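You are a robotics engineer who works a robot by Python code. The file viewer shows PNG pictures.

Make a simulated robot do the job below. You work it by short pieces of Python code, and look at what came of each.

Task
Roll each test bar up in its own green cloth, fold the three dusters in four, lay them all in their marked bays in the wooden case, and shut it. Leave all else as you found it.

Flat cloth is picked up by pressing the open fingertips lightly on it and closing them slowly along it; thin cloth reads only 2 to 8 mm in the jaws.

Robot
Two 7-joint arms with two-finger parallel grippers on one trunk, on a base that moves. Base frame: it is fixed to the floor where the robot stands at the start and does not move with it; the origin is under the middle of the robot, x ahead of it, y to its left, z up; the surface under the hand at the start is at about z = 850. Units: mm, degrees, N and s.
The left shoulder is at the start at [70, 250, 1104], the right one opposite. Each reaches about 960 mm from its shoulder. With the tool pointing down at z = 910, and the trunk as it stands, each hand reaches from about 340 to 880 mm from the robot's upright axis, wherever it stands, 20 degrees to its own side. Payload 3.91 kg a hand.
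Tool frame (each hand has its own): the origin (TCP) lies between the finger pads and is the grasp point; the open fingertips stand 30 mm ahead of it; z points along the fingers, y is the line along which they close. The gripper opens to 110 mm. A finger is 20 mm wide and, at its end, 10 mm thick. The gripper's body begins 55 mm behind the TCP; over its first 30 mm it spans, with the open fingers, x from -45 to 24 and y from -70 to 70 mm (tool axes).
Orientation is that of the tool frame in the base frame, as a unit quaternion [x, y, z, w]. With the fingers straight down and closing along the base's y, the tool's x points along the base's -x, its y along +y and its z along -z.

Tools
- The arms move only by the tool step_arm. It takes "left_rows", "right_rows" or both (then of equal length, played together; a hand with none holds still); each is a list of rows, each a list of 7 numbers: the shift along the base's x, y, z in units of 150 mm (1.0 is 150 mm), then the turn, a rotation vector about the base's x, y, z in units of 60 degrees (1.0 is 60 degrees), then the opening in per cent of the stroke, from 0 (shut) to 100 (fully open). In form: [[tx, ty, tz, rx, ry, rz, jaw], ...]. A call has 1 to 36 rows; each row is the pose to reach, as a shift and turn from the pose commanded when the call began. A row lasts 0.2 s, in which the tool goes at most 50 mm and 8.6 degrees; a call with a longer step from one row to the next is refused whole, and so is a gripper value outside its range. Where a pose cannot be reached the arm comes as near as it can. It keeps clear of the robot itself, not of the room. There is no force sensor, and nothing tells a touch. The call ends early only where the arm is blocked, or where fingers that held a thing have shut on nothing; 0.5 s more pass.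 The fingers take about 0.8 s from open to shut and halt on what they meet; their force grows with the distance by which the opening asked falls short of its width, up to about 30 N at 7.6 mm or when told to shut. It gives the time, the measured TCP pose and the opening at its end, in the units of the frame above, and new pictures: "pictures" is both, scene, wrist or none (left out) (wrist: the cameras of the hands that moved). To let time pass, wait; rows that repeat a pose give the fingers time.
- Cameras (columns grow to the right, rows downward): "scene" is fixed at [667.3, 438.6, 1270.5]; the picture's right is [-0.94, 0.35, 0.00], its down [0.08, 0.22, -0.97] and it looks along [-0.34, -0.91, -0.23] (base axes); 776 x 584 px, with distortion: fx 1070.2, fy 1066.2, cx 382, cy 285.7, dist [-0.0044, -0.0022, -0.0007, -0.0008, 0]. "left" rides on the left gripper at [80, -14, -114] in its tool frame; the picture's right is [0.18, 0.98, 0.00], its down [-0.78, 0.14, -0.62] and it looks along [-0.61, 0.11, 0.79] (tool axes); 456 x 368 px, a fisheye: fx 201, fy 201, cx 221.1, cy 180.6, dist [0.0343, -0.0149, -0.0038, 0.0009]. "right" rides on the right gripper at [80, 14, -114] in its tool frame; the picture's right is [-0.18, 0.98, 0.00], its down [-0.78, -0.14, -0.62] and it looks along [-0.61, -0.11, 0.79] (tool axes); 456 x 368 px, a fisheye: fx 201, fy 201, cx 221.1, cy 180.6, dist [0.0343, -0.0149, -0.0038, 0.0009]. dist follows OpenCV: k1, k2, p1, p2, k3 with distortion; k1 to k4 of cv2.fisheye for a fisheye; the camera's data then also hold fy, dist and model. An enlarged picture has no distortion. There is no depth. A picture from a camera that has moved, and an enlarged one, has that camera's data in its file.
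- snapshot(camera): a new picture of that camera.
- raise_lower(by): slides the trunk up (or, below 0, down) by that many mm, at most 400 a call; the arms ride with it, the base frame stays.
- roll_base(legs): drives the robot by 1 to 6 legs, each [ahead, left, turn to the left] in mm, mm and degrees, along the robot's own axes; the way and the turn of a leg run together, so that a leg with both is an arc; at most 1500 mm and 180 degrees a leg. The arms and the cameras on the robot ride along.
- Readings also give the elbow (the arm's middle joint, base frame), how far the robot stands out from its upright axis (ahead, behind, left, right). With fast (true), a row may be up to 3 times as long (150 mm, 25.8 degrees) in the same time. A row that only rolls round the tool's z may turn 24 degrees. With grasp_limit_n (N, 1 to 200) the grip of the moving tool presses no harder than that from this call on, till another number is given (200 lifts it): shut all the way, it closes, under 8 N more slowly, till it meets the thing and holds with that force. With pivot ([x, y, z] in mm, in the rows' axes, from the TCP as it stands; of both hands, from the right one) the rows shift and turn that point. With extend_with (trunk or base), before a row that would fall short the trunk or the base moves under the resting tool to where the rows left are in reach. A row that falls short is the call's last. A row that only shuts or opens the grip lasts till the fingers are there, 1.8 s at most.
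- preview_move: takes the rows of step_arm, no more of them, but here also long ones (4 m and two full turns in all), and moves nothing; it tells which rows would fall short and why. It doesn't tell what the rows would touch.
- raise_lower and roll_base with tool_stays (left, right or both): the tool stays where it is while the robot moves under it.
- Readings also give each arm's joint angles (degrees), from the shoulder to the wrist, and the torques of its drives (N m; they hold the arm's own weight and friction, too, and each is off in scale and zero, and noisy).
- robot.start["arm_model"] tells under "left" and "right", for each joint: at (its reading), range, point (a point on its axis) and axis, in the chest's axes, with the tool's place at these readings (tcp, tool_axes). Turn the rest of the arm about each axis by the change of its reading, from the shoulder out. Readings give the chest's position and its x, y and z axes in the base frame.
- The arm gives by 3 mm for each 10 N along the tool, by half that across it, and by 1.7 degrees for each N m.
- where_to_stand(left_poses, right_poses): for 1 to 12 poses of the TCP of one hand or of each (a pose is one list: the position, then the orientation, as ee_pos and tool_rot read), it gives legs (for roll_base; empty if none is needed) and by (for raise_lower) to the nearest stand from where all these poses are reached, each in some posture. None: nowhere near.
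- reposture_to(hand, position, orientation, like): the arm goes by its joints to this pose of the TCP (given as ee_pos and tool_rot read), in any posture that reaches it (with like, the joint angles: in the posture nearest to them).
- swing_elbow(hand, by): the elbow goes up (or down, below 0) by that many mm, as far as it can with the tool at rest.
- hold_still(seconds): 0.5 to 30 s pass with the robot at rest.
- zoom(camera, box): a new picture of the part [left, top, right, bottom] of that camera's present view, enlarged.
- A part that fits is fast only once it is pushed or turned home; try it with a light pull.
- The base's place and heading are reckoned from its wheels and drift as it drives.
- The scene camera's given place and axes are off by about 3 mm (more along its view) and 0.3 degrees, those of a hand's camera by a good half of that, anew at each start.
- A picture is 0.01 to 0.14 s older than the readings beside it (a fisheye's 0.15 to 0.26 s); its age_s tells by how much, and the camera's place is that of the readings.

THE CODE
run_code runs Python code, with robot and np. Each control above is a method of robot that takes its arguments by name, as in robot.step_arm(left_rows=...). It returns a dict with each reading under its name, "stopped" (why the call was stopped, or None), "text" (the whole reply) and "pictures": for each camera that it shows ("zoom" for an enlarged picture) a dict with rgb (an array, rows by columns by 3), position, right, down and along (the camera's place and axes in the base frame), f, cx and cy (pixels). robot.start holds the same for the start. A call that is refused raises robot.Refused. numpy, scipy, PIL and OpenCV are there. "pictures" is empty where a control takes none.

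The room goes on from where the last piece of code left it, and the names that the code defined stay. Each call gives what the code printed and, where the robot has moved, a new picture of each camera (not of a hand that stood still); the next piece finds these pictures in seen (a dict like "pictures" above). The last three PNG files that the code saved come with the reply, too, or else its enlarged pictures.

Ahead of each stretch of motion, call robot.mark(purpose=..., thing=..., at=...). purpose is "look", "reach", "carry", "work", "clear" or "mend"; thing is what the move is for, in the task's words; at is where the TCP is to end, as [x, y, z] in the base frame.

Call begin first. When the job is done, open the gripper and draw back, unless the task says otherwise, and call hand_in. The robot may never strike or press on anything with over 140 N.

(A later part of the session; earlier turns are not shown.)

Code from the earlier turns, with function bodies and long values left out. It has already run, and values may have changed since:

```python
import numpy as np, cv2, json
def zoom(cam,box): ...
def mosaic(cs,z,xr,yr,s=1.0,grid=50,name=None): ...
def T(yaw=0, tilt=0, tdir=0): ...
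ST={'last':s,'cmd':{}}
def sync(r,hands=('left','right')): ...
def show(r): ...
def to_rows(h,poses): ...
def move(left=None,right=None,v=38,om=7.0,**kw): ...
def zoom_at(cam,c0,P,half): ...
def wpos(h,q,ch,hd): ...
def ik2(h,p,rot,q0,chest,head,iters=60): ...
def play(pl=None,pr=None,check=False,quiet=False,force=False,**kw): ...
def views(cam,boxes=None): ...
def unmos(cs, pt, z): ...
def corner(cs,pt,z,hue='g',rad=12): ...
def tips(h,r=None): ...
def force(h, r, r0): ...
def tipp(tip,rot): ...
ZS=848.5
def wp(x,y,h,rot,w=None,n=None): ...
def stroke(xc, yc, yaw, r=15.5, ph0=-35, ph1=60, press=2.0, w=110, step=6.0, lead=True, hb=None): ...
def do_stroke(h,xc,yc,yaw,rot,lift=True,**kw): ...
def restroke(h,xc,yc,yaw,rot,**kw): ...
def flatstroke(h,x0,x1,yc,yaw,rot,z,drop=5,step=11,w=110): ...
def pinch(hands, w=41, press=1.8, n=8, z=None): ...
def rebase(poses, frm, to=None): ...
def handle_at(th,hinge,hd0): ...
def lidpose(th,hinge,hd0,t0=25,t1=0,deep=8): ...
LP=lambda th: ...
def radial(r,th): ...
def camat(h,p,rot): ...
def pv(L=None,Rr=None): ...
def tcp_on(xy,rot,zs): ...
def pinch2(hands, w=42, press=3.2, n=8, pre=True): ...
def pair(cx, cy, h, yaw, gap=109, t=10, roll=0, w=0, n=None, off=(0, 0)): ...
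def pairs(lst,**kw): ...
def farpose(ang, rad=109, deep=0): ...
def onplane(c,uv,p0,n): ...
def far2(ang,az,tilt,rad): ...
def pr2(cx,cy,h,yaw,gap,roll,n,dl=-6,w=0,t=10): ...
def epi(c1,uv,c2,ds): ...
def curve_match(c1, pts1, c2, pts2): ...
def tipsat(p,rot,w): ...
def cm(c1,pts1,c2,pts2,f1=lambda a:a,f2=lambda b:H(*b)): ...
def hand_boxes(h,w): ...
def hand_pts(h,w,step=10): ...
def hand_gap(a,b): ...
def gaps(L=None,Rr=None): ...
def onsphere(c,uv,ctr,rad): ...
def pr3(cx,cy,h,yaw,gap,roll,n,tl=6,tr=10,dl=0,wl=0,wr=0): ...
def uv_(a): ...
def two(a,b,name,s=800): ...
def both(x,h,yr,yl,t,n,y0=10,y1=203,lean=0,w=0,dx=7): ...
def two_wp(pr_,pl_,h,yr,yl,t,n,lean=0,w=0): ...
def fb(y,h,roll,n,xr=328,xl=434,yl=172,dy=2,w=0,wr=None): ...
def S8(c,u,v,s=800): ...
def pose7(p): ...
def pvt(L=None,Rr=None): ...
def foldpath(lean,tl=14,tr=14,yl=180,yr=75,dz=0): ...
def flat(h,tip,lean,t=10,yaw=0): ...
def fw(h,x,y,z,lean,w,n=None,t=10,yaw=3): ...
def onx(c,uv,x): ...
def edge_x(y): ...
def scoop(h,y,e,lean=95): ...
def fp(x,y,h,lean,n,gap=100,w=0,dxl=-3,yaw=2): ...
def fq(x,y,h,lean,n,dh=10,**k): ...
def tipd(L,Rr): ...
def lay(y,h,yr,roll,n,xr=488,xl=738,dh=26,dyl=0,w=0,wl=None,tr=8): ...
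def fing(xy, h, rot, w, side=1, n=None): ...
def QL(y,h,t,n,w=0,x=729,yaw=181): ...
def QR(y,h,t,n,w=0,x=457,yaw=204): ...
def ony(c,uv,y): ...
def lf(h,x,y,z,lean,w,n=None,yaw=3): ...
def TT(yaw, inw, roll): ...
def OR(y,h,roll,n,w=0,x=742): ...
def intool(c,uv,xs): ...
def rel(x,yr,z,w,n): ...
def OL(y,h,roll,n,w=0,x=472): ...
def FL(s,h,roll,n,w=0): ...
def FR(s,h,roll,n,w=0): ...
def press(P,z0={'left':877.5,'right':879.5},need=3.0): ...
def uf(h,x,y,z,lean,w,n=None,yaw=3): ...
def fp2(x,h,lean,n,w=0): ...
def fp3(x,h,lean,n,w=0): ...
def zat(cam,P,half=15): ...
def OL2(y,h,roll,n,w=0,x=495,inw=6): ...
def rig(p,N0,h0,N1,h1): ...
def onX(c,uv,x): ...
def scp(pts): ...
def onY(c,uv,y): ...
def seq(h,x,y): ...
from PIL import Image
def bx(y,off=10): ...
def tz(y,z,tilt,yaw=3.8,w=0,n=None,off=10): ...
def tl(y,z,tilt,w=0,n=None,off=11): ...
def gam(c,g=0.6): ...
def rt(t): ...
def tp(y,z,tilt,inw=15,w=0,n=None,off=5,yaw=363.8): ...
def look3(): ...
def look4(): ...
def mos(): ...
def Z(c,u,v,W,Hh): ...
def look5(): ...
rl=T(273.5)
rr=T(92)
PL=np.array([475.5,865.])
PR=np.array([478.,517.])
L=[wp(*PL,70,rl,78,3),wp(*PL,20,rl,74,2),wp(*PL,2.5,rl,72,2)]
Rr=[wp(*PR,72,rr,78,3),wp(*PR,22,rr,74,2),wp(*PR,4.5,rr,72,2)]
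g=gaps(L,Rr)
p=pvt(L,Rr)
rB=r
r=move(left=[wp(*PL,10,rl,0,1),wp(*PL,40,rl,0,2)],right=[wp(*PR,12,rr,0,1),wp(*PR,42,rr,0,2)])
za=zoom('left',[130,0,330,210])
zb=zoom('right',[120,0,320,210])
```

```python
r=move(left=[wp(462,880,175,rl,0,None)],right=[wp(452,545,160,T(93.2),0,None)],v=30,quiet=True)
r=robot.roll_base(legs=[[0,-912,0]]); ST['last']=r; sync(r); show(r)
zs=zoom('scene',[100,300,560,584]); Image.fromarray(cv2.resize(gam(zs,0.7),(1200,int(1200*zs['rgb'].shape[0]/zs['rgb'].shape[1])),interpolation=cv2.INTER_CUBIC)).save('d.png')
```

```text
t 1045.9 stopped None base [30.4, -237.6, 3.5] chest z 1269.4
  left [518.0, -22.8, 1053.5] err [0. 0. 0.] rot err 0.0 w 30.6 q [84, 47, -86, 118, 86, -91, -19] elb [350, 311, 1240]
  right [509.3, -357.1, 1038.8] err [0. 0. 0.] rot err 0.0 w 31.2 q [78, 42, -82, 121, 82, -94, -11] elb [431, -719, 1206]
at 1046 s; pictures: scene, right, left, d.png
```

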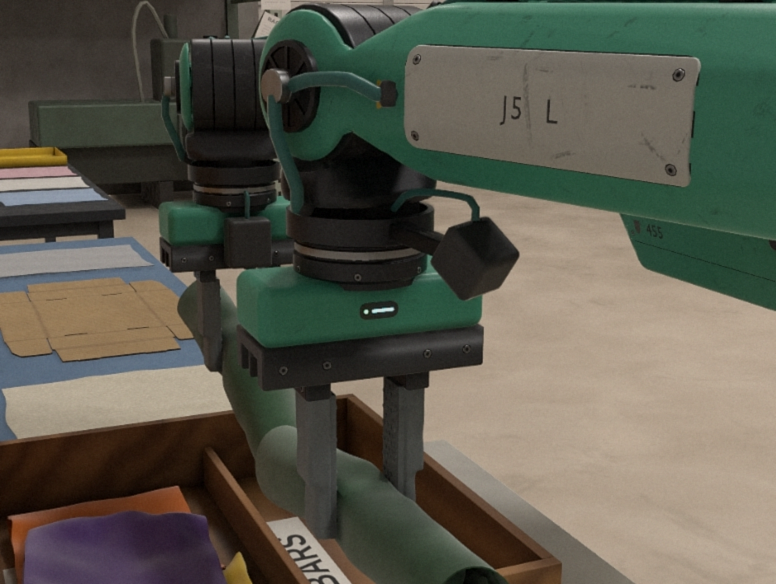

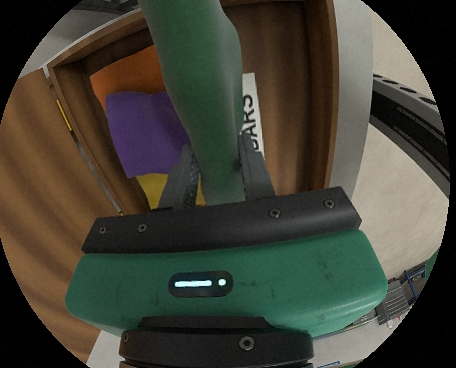

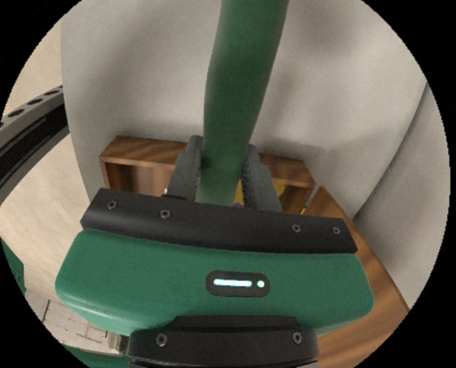

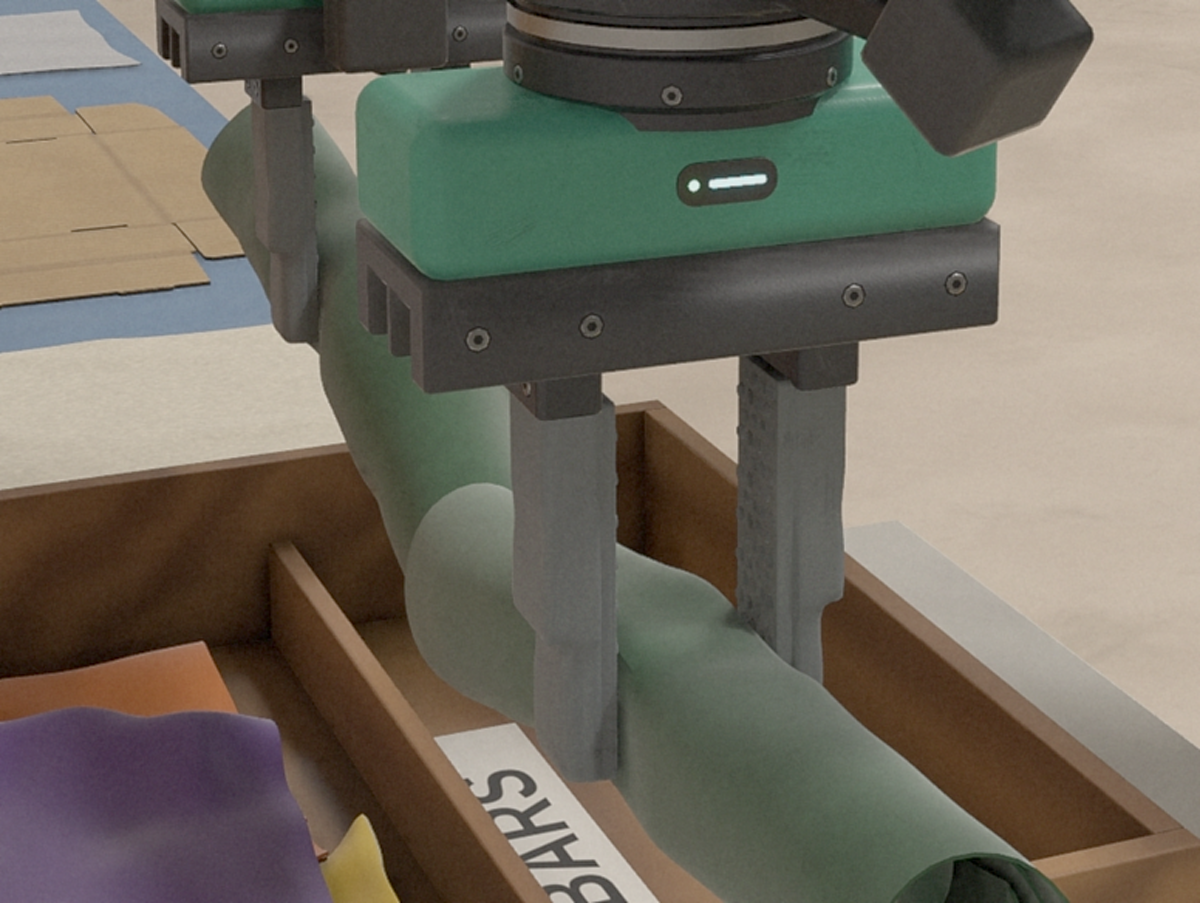

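```python
Hh=int(1200*zs['rgb'].shape[0]/zs['rgb'].shape[1])
for nm,uv,y in [('R far end left edge',(203,170),-487),('R far end top',(265,100),-487),('R back finger tip',(295,340),-357),('R near low-left',(402,555),-227),
                ('L far end top',(480,484),-153),('L far end left',(405,590),-153),('L tip',(578,778),-22),('L near end top',(975,856),107)]:
    print(nm,onY(zs,Z(zs,*uv,1200,Hh),y).round(0))
V=views('right',[[30,0,190,130],[200,0,360,130],[30,90,190,220],[200,90,360,220]])
mosaic(V,920,(300,760),(-560,-60),1.8,50,'a.png')
V=views('left',[[80,110,200,210],[230,110,350,230]])
mosaic(V,920,(300,760),(-260,-60),1.8,50,'b.png')
Image.fromarray(np.hstack([np.array(Image.open('b.png')),np.array(Image.open('a.png'))])).save('a.png')
```

```text
R far end left edge [ 515. -487. 1033.]
R far end top [ 493. -487. 1056.]
R back finger tip [ 511. -357. 1011.]
R near low-left [ 511. -227.  992.]
L far end top [ 510. -153. 1038.]
L far end left [ 528. -153. 1015.]
L tip [ 527.  -22. 1029.]
L near end top [ 507.  107. 1074.]
at 1046 s; pictures: b.png, a.png
```

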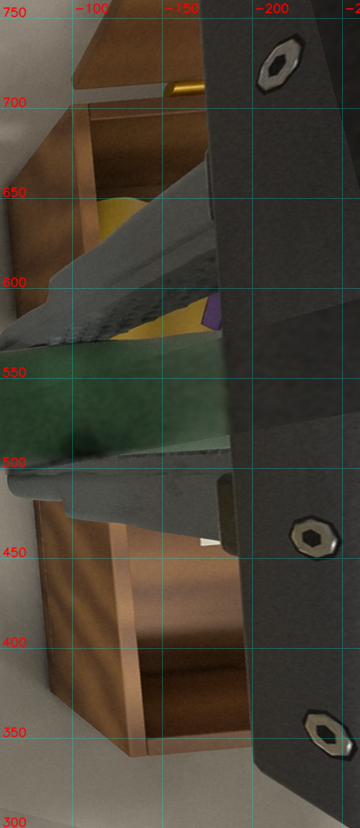

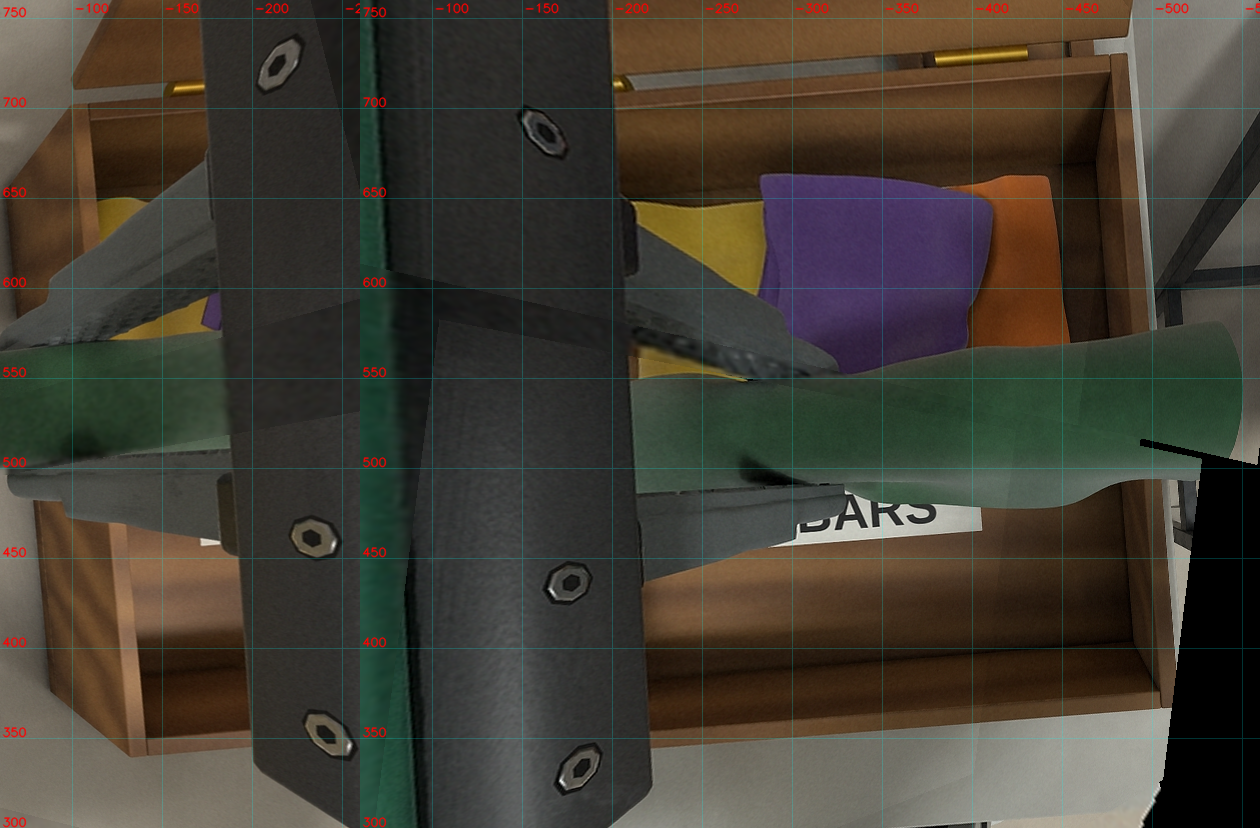

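```python
robot.mark(purpose='carry',thing='first rolled test bar',at=[461,-316,893])
ra=T(94.1,5,94.1); rb=T(94.1,2,94.1)
def tq(x,y,z,rot,w=0,n=None): return (tipp([x,y,z],rot),rot,w,n)
Rr=[tq(472,-322,975,ra,n=3),tq(468,-316,915,ra,n=3),tq(468,-316,886,ra,n=2)]
g=gaps(None,Rr); p=pvt(None,Rr); print(min(g),p)
if min(g)>20 and p=='OK':
    r=move(right=Rr); rC=r
    V=views('right',[[150,0,310,130],[150,90,310,220],[230,20,370,160]])
    mosaic(V,900,(330,560),(-520,-200),3,50,'a.png')
    zs=zoom('scene',[180,420,420,584]); Image.fromarray(cv2.resize(gam(zs,0.7),(1000,int(1000*zs['rgb'].shape[0]/zs['rgb'].shape[1])),interpolation=cv2.INTER_CUBIC)).save('d.png')
```

```text
212 OK
t 1048.4 stopped None base [30.3, -237.5, 3.6] chest z 1269.4
  left [517.7, -20.7, 1053.0] err [-0.3  2.1 -0.5] rot err 0.0 w 30.6 q [84, 47, -86, 118, 86, -91, -19] elb [350, 312, 1240]
  right [468.5, -318.2, 916.3] err [0.3 0.4 0.4] rot err 0.2 w 31.2 q [65, 39, -89, 121, 66, -83, -8] elb [420, -702, 1131]
at 1048 s; pictures: scene, right, a.png, d.png
```

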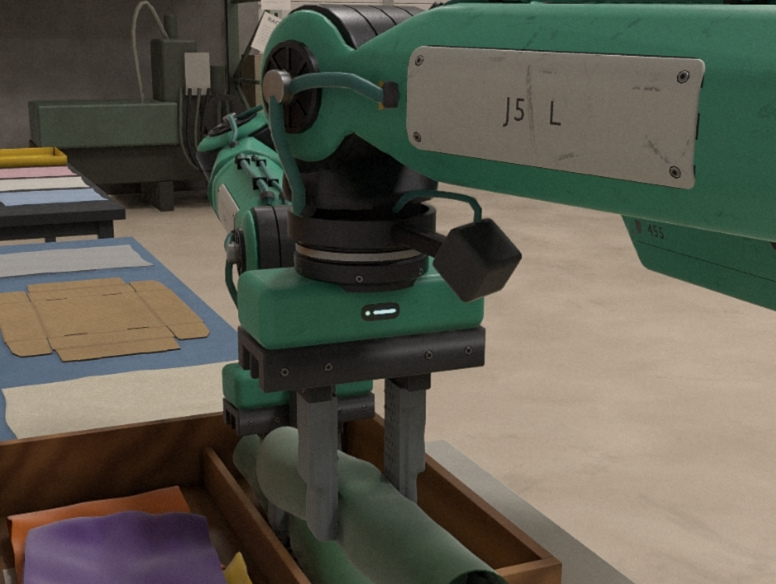

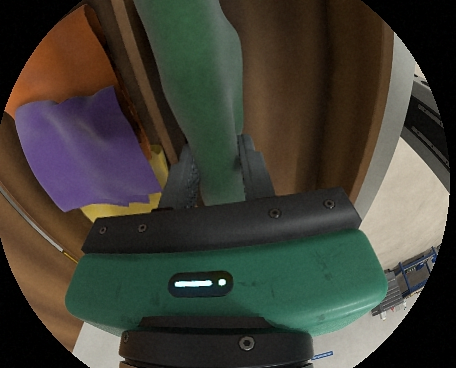

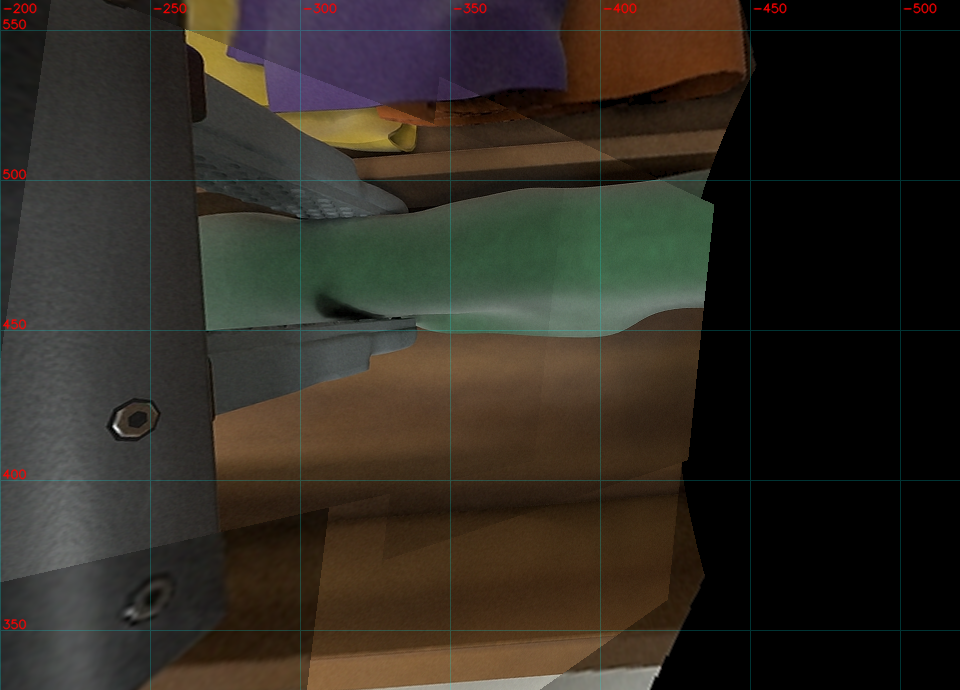

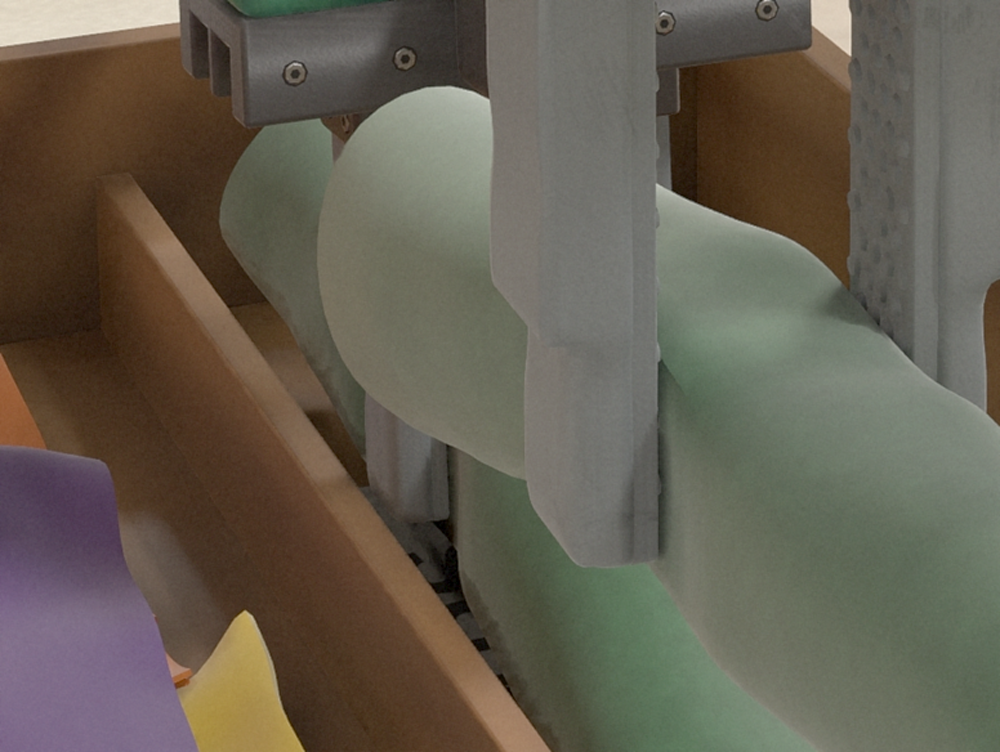

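```python
Rr=[tq(466,-316,875,ra,n=1),tq(460,-316.5,865,rb,n=2)]
r=move(right=Rr); print(force('right',r,rC))
```

```text
t 1049.5 stopped None base [30.4, -237.5, 3.6] chest z 1269.3
  left [518.0, -20.5, 1052.7] err [ 0.   2.3 -0.8] rot err 0.2 w 30.6 q [84, 47, -86, 118, 86, -91, -19] elb [350, 311, 1240]
  right [461.5, -316.7, 898.2] err [1.4 0.8 3.2] rot err 0.3 w 31.2 q [64, 37, -91, 120, 64, -84, -6] elb [424, -693, 1125]
[ 3.7 -1.1  7.7]
at 1049 s; pictures: scene, right
```

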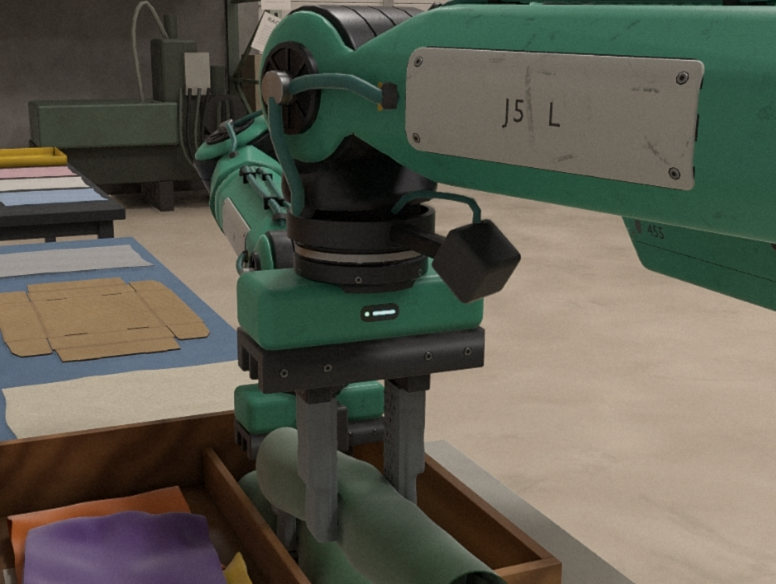

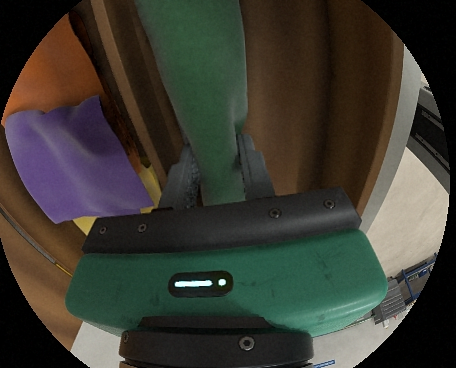

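```python
robot.mark(purpose='clear',thing='first rolled test bar',at=[490,-560,1160])
Rr=[tq(459.5,-316.5,866.5,rb,44,2),tq(457,-316.5,867,rb,55,2),tq(457,-316.5,868,rb,55,1),tq(457,-317,935,rb,55,3),tq(462,-380,1030,T(94.1),55,3)]
g=gaps(None,Rr); p=pvt(None,Rr); print(min(g),p)
if min(g)>20 and p=='OK':
    r=move(right=Rr,quiet=True)
    V=views('right',[[150,0,310,130],[150,90,310,220],[230,20,370,160]])
    mosaic(V,878,(330,560),(-520,-120),2.8,50,'a.png')
```

```text
207 OK
at 1053 s; pictures: scene, right, a.png
```

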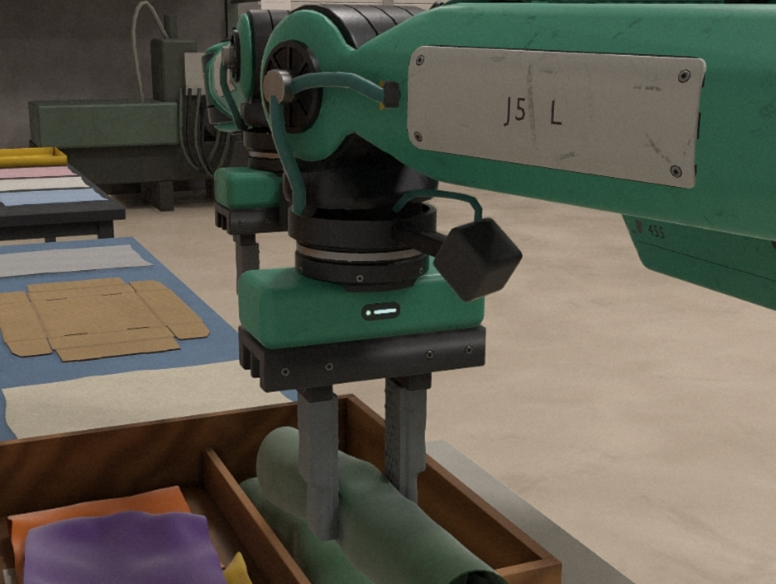

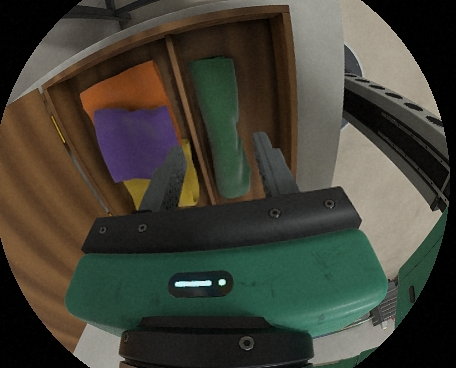

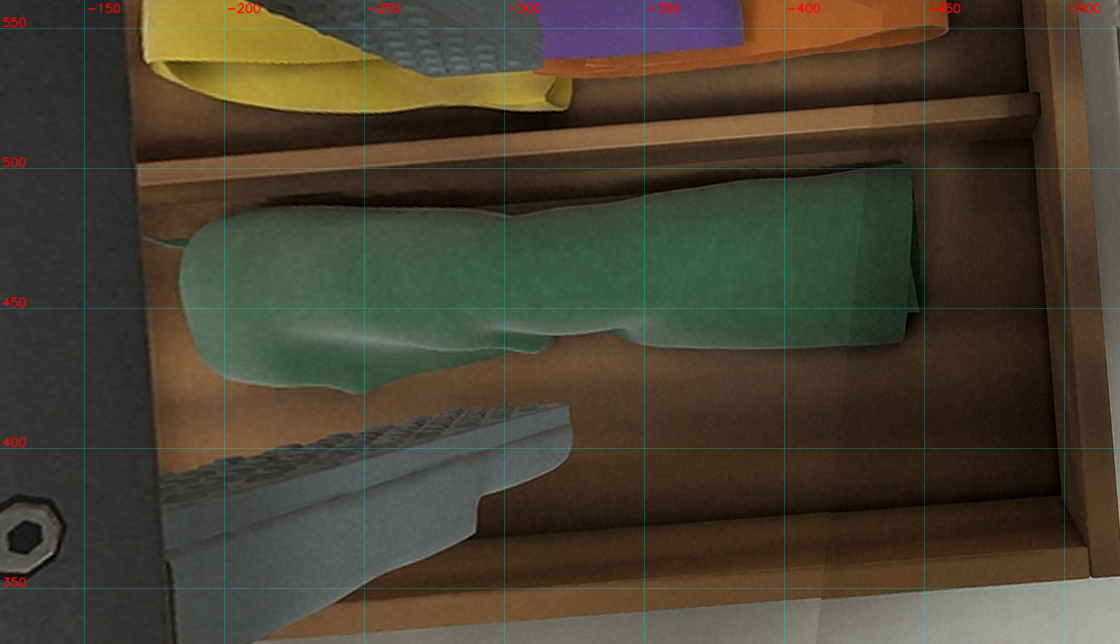

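```python
robot.mark(purpose='carry',thing='second rolled test bar',at=[402,-319,893])
la=T(274.1,6,274.1); lb=T(274.1,2,274.1)
Rr=[([490,-520,1130],T(94.1),45,4),([530,-590,1180],T(94.1),40,3)]
L=[tq(505,-60,1024,T(273.8),n=3),tq(425,-270,1005,T(274.1,4,274.1),n=7),tq(408,-319,960,la,n=4)]
g=gaps(L,Rr); p=pvt(L,Rr); print(min(g),p)
if min(g)>20 and p=='OK':
    r=move(left=L,right=Rr); rC=r
    V=views('left',[[80,0,220,130],[80,90,220,210],[220,20,360,160]])
    mosaic(V,920,(320,540),(-480,-120),2.8,50,'a.png')
    zs=zoom('scene',[200,330,540,584]); Image.fromarray(cv2.resize(gam(zs,0.7),(1000,int(1000*zs['rgb'].shape[0]/zs['rgb'].shape[1])),interpolation=cv2.INTER_CUBIC)).save('d.png')
```

```text
221 OK
t 1056.6 stopped None base [30.3, -237.5, 3.6] chest z 1269.4
  left [407.9, -314.1, 989.8] err [ 0.1  1.8 -0. ] rot err 0.2 w 30.6 q [76, 8, -92, 114, 74, -86, 17] elb [467, 72, 1174]
  right [530.2, -588.7, 1180.9] err [0.2 1.3 0.9] rot err 0.2 w 40.3 q [88, 71, -71, 117, 97, -106, -44] elb [282, -848, 1272]
at 1057 s; pictures: scene, right, left, a.png, d.png
```

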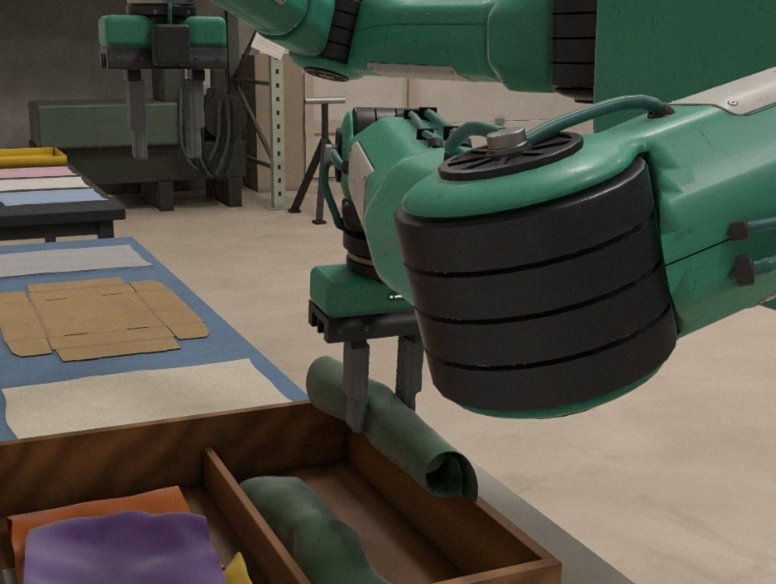

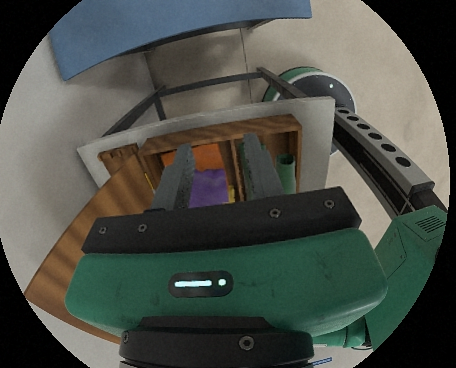

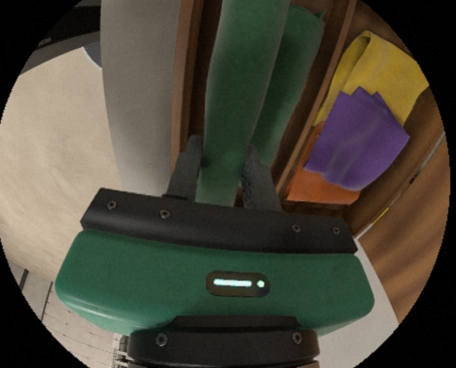

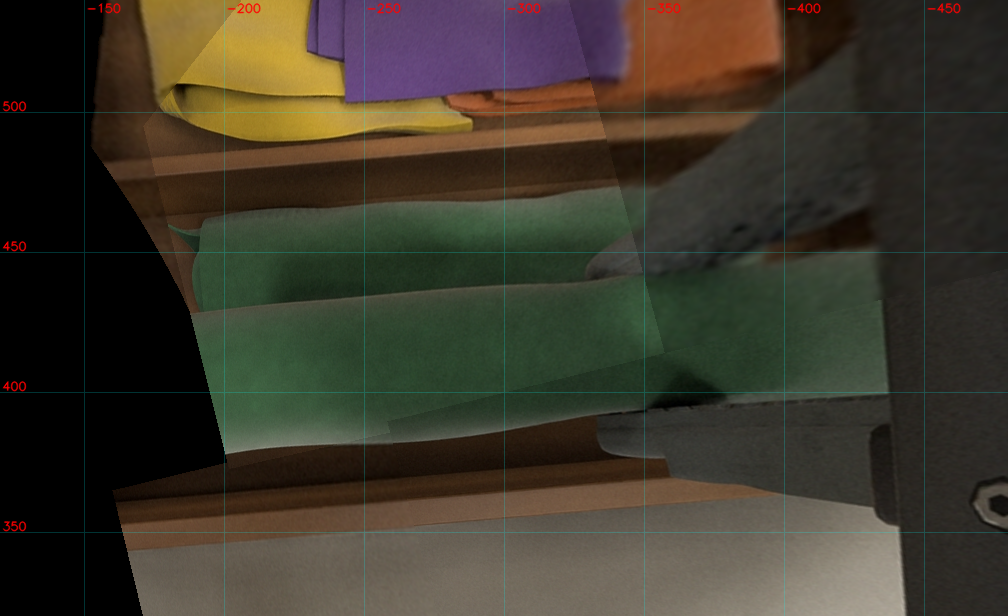

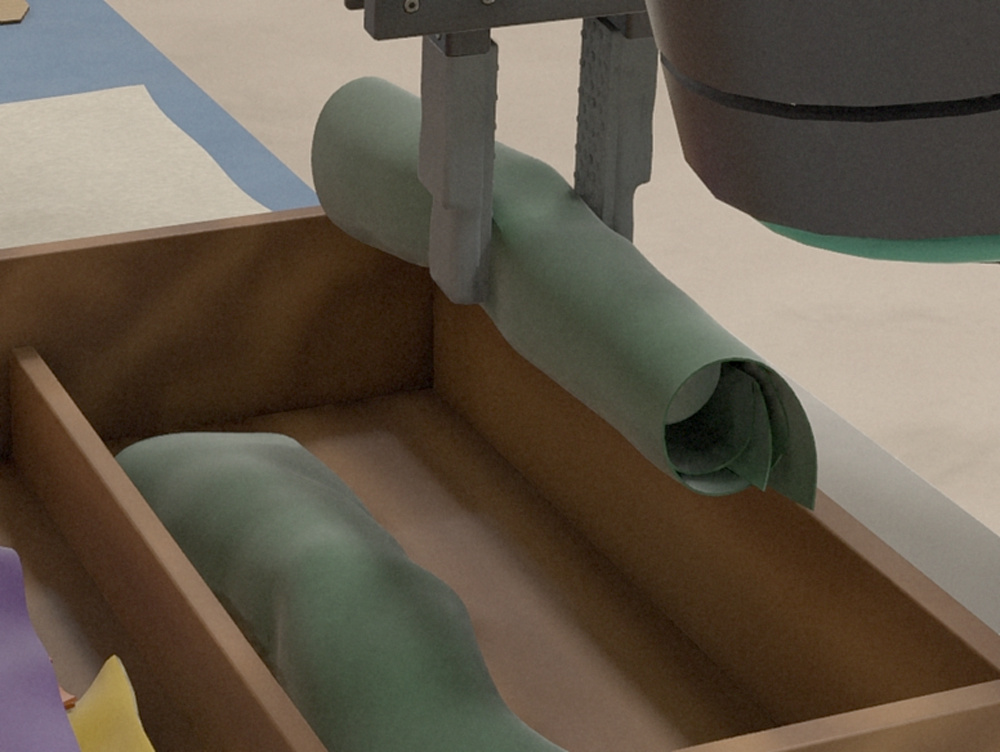

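```python
L=[tq(412,-319,905,la,n=3),tq(412,-319,878,la,n=2),tq(406.5,-319.5,864,lb,n=2)]
p=pvt(L,None); print(p)
if p=='OK':
    r=move(left=L); print(force('left',r,rC))
```

```text
OK
t 1058.5 stopped None base [30.4, -237.5, 3.6] chest z 1269.5
  left [406.4, -316.8, 896.2] err [-0.   1.7  2.2] rot err 0.5 w 30.8 q [70, 6, -100, 108, 66, -83, 16] elb [455, 57, 1129]
  right [529.8, -589.1, 1180.5] err [-0.2  0.9  0.5] rot err 0.2 w 40.3 q [88, 71, -71, 117, 97, -106, -44] elb [282, -848, 1272]
[ 4.6 -1.7  3.5]
at 1058 s; pictures: scene, left
```

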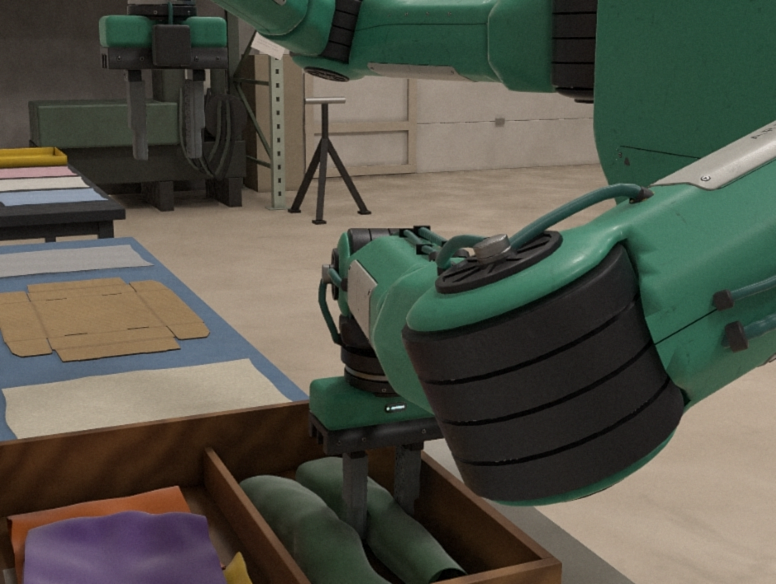

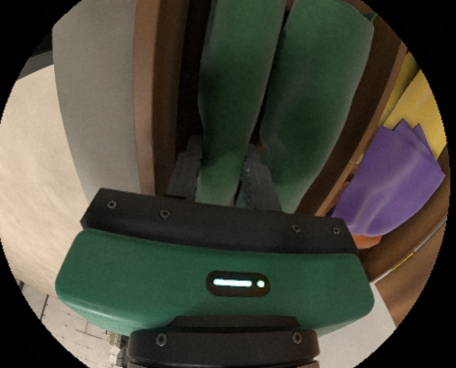

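```python
robot.mark(purpose='clear',thing='second rolled test bar',at=[420,-250,1060])
L=[tq(406.5,-319.5,863.5,lb,38,2),tq(406.5,-319.5,864.5,lb,46,2),tq(406.5,-319.5,865,lb,46,1),tq(406.5,-319.5,895,lb,46,2),tq(407,-318,945,lb,46,2),tq(425,-270,1030,T(274.1),50,3)]
g=gaps(L,None); p=pvt(L,None); print(min(g),p)
if min(g)>20 and p=='OK':
    r=move(left=L,quiet=True)
    V=views('left',[[150,0,310,130],[150,90,310,220],[260,20,400,160]])
    mosaic(V,878,(330,740),(-520,-100),2.2,50,'a.png')
    zs=zoom('scene',[200,400,560,584]); Image.fromarray(cv2.resize(gam(zs,0.6),(1100,int(1100*zs['rgb'].shape[0]/zs['rgb'].shape[1])),interpolation=cv2.INTER_CUBIC)).save('d.png')
```

```text
205 OK
at 1062 s; pictures: scene, left, a.png, d.png
```

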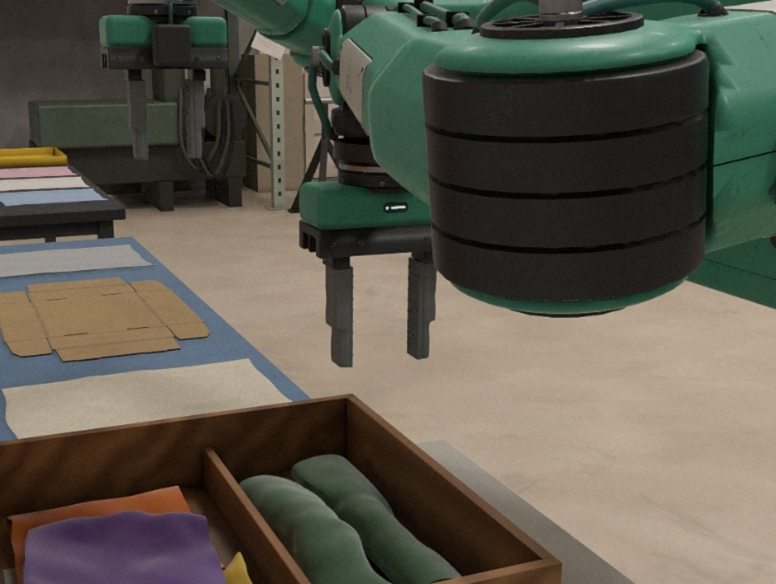

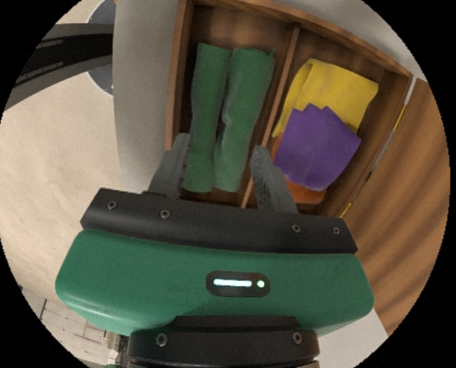

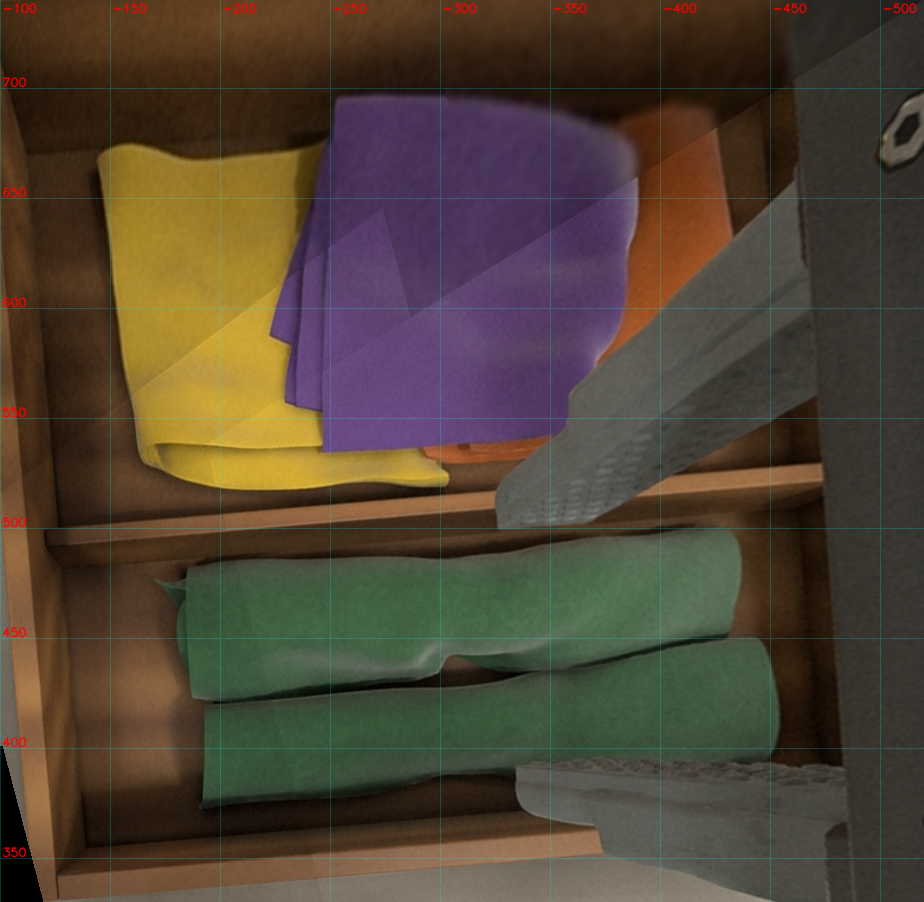

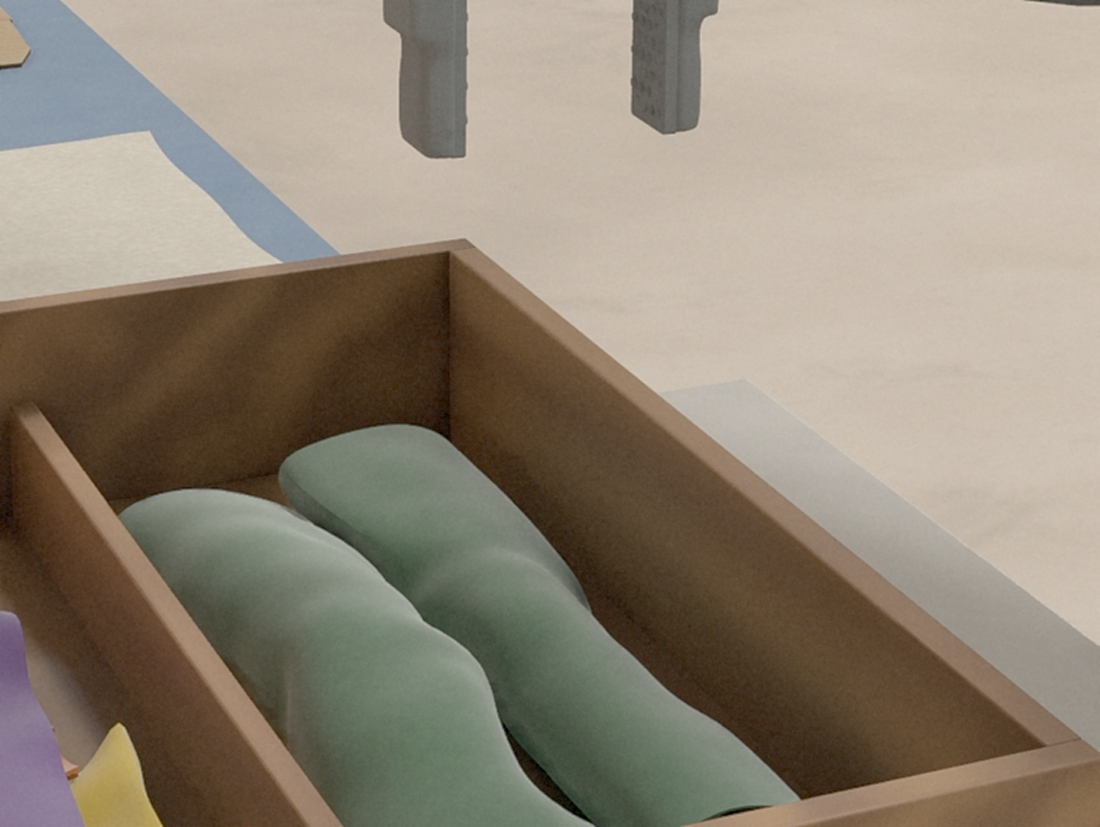

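```python
robot.mark(purpose='work',thing='purple duster (square its top corner)',at=[575,-250,889])
rs=T(305); d=np.array([np.cos(np.radians(35)),np.sin(np.radians(35))])
L=[([500,-255,1020],T(290),58,3),([572,-250,935],rs,58,4)]
g=gaps(L,None); p=pvt(L,None); print(min(g),p)
if min(g)>20 and p=='OK':
    r=move(left=L); r0=r
    V=views('left',[[150,60,310,200]])
    mosaic(V,863,(510,660),(-330,-190),6,10,'a.png')
    im=np.array(Image.open('a.png')); Image.fromarray((255*(im/255.)**0.7).astype(np.uint8)).save('a.png')
```

```text
234 OK
t 1064.2 stopped None base [30.3, -237.5, 3.6] chest z 1269.2
  left [571.8, -248.3, 934.5] err [-0.2  1.7 -0.5] rot err 0.3 w 57.8 q [74, 13, -92, 91, 74, -85, 21] elb [458, 105, 1163]
  right [529.6, -589.0, 1180.8] err [-0.4  1.   0.8] rot err 0.2 w 40.3 q [88, 71, -71, 117, 97, -106, -44] elb [282, -848, 1272]
at 1064 s; pictures: scene, left, a.png
```

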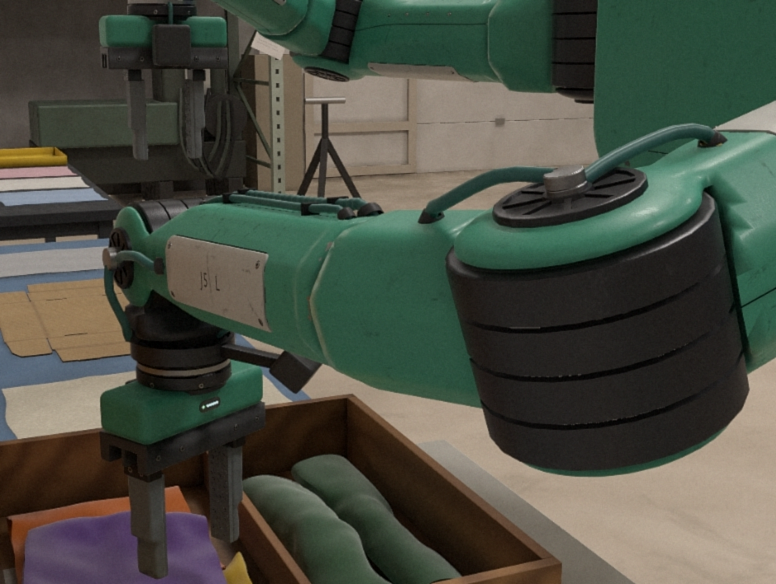

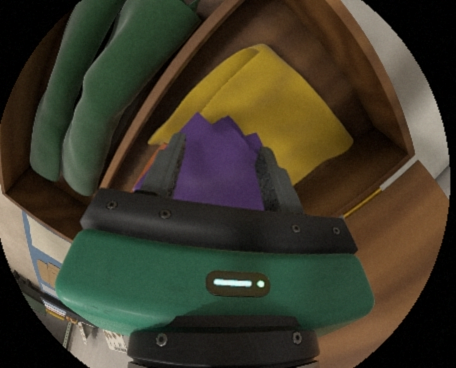

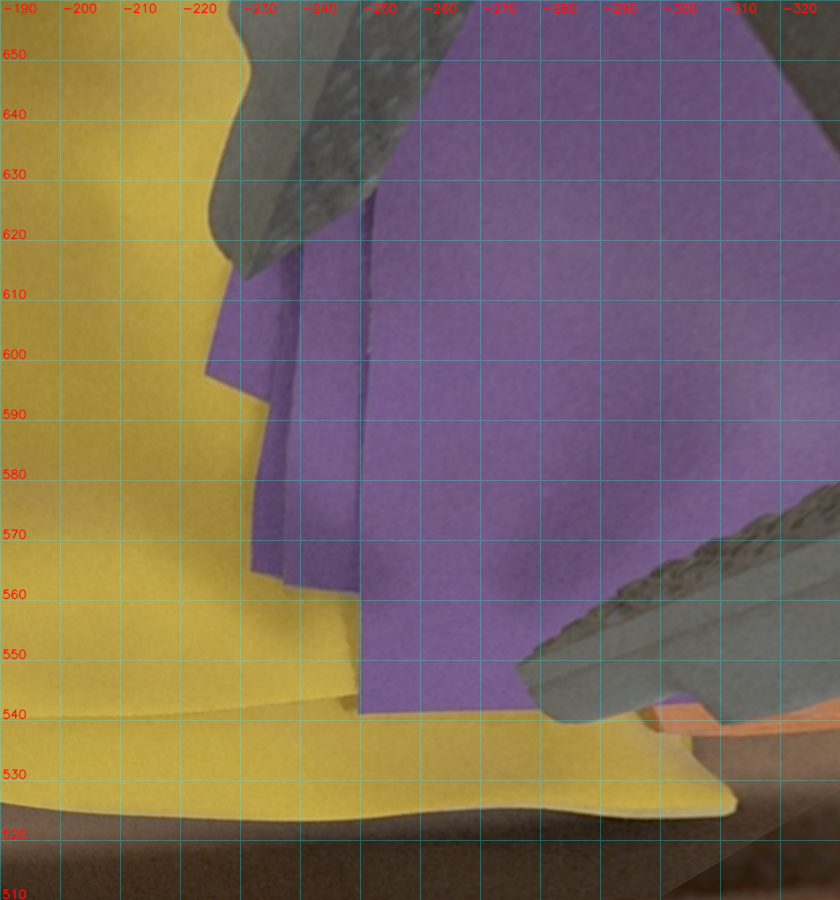

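```python
A=np.array([603.,-234.2]); 
def fa(z,w,n): return fing(A,z-ZS,rs,w,1,n)
r0=move(left=[fa(876,60,2)],quiet=True); e0=r0['left_ee_pos'][2]-906
for zt in (860.5,858.5,857):
    r=move(left=[fa(zt,60,2 if zt>860 else 1)],quiet=True); e=r['left_ee_pos'][2]-(zt+30)-e0; F=force('left',r,r0); print(zt,round(e,1),F)
    if e>1.2 or F[2]>4: break
z=zoom('left',[150,70,310,200]); Image.fromarray(cv2.resize(gam(z,0.6),(1100,894),interpolation=cv2.INTER_CUBIC)).save('d.png')
```

```text
860.5 0.9 [-0.7  0.7  2.2]
858.5 2.2 [-1.3  1.8  5.1]
at 1066 s; pictures: scene, left, d.png
```

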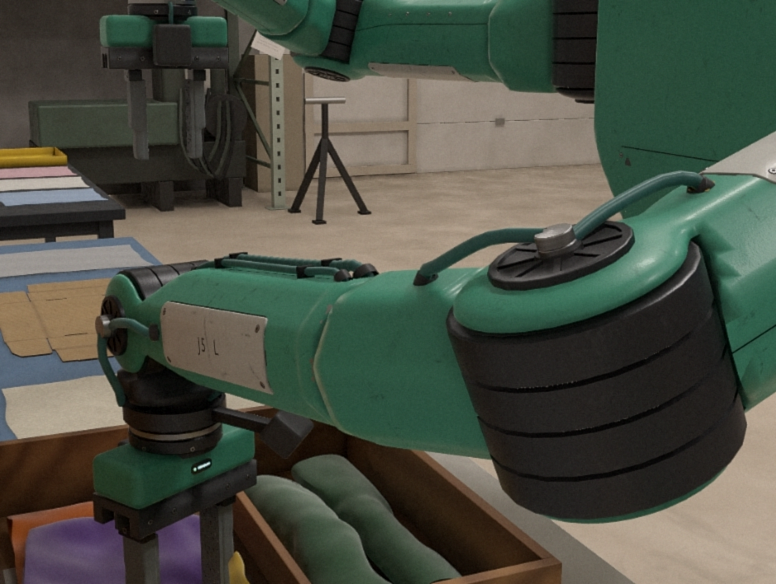

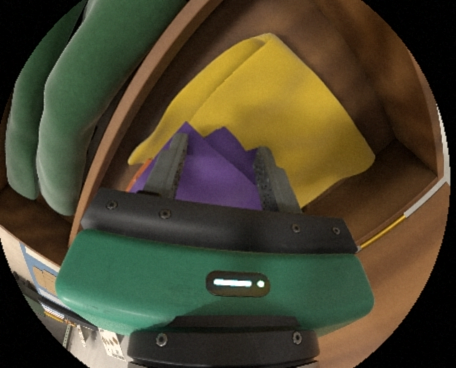

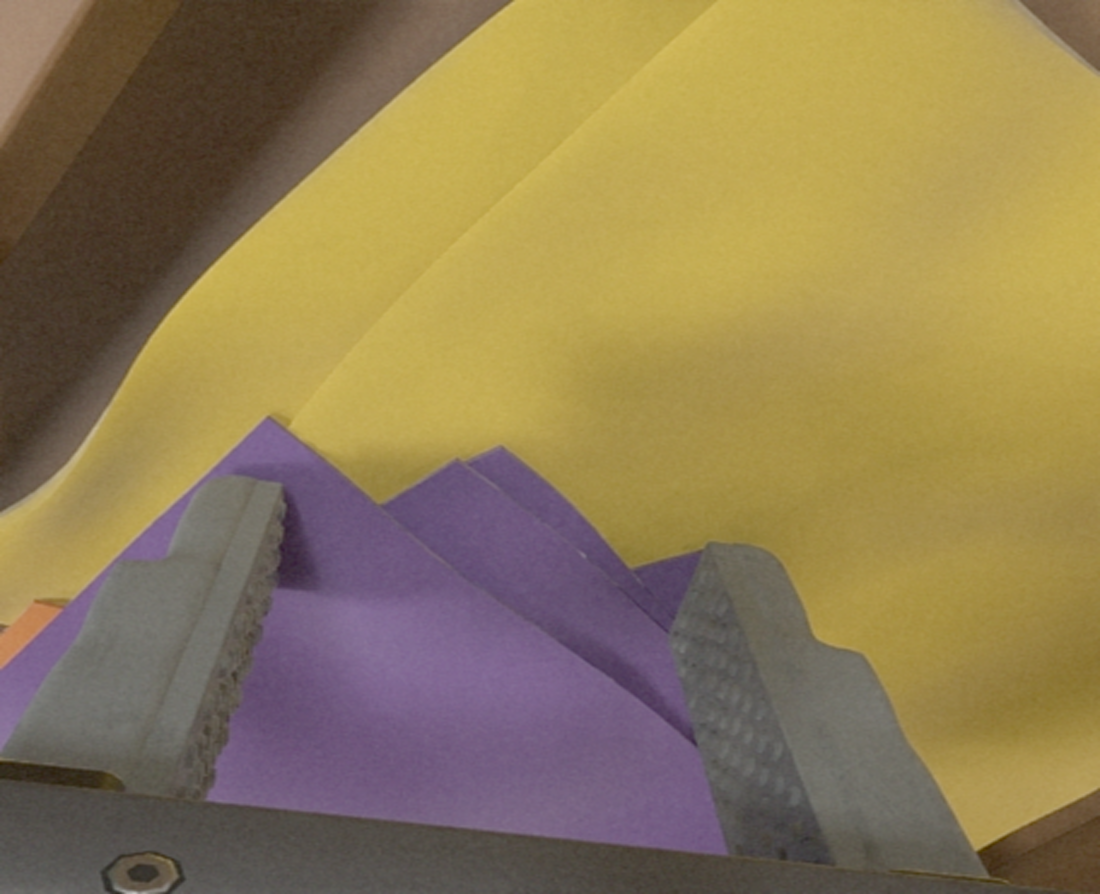

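```python
rs2=T(305,1.5,35); rs3=T(305,2.0,35)
r=move(left=[fing(A,859.2-ZS,rs2,60,1,1),fing(A,859.2-ZS,rs3,36,1,4)]); print(force('left',r,r0))
z=zoom('left',[150,70,310,200]); Image.fromarray(cv2.resize(gam(z,0.6),(1100,894),interpolation=cv2.INTER_CUBIC)).save('d.png')
```

```text
t 1067.7 stopped None base [30.3, -237.5, 3.6] chest z 1269.2
  left [586.5, -244.6, 889.8] err [-0.9  0.5  1.2] rot err 0.3 w 31.7 q [72, 11, -94, 86, 71, -82, 18] elb [455, 97, 1146]
  right [529.3, -589.2, 1180.8] err [-0.7  0.8  0.8] rot err 0.2 w 40.3 q [88, 71, -71, 117, 97, -106, -44] elb [282, -848, 1272]
[-3.5 -0.4  4.7]
at 1068 s; pictures: scene, left, d.png
```

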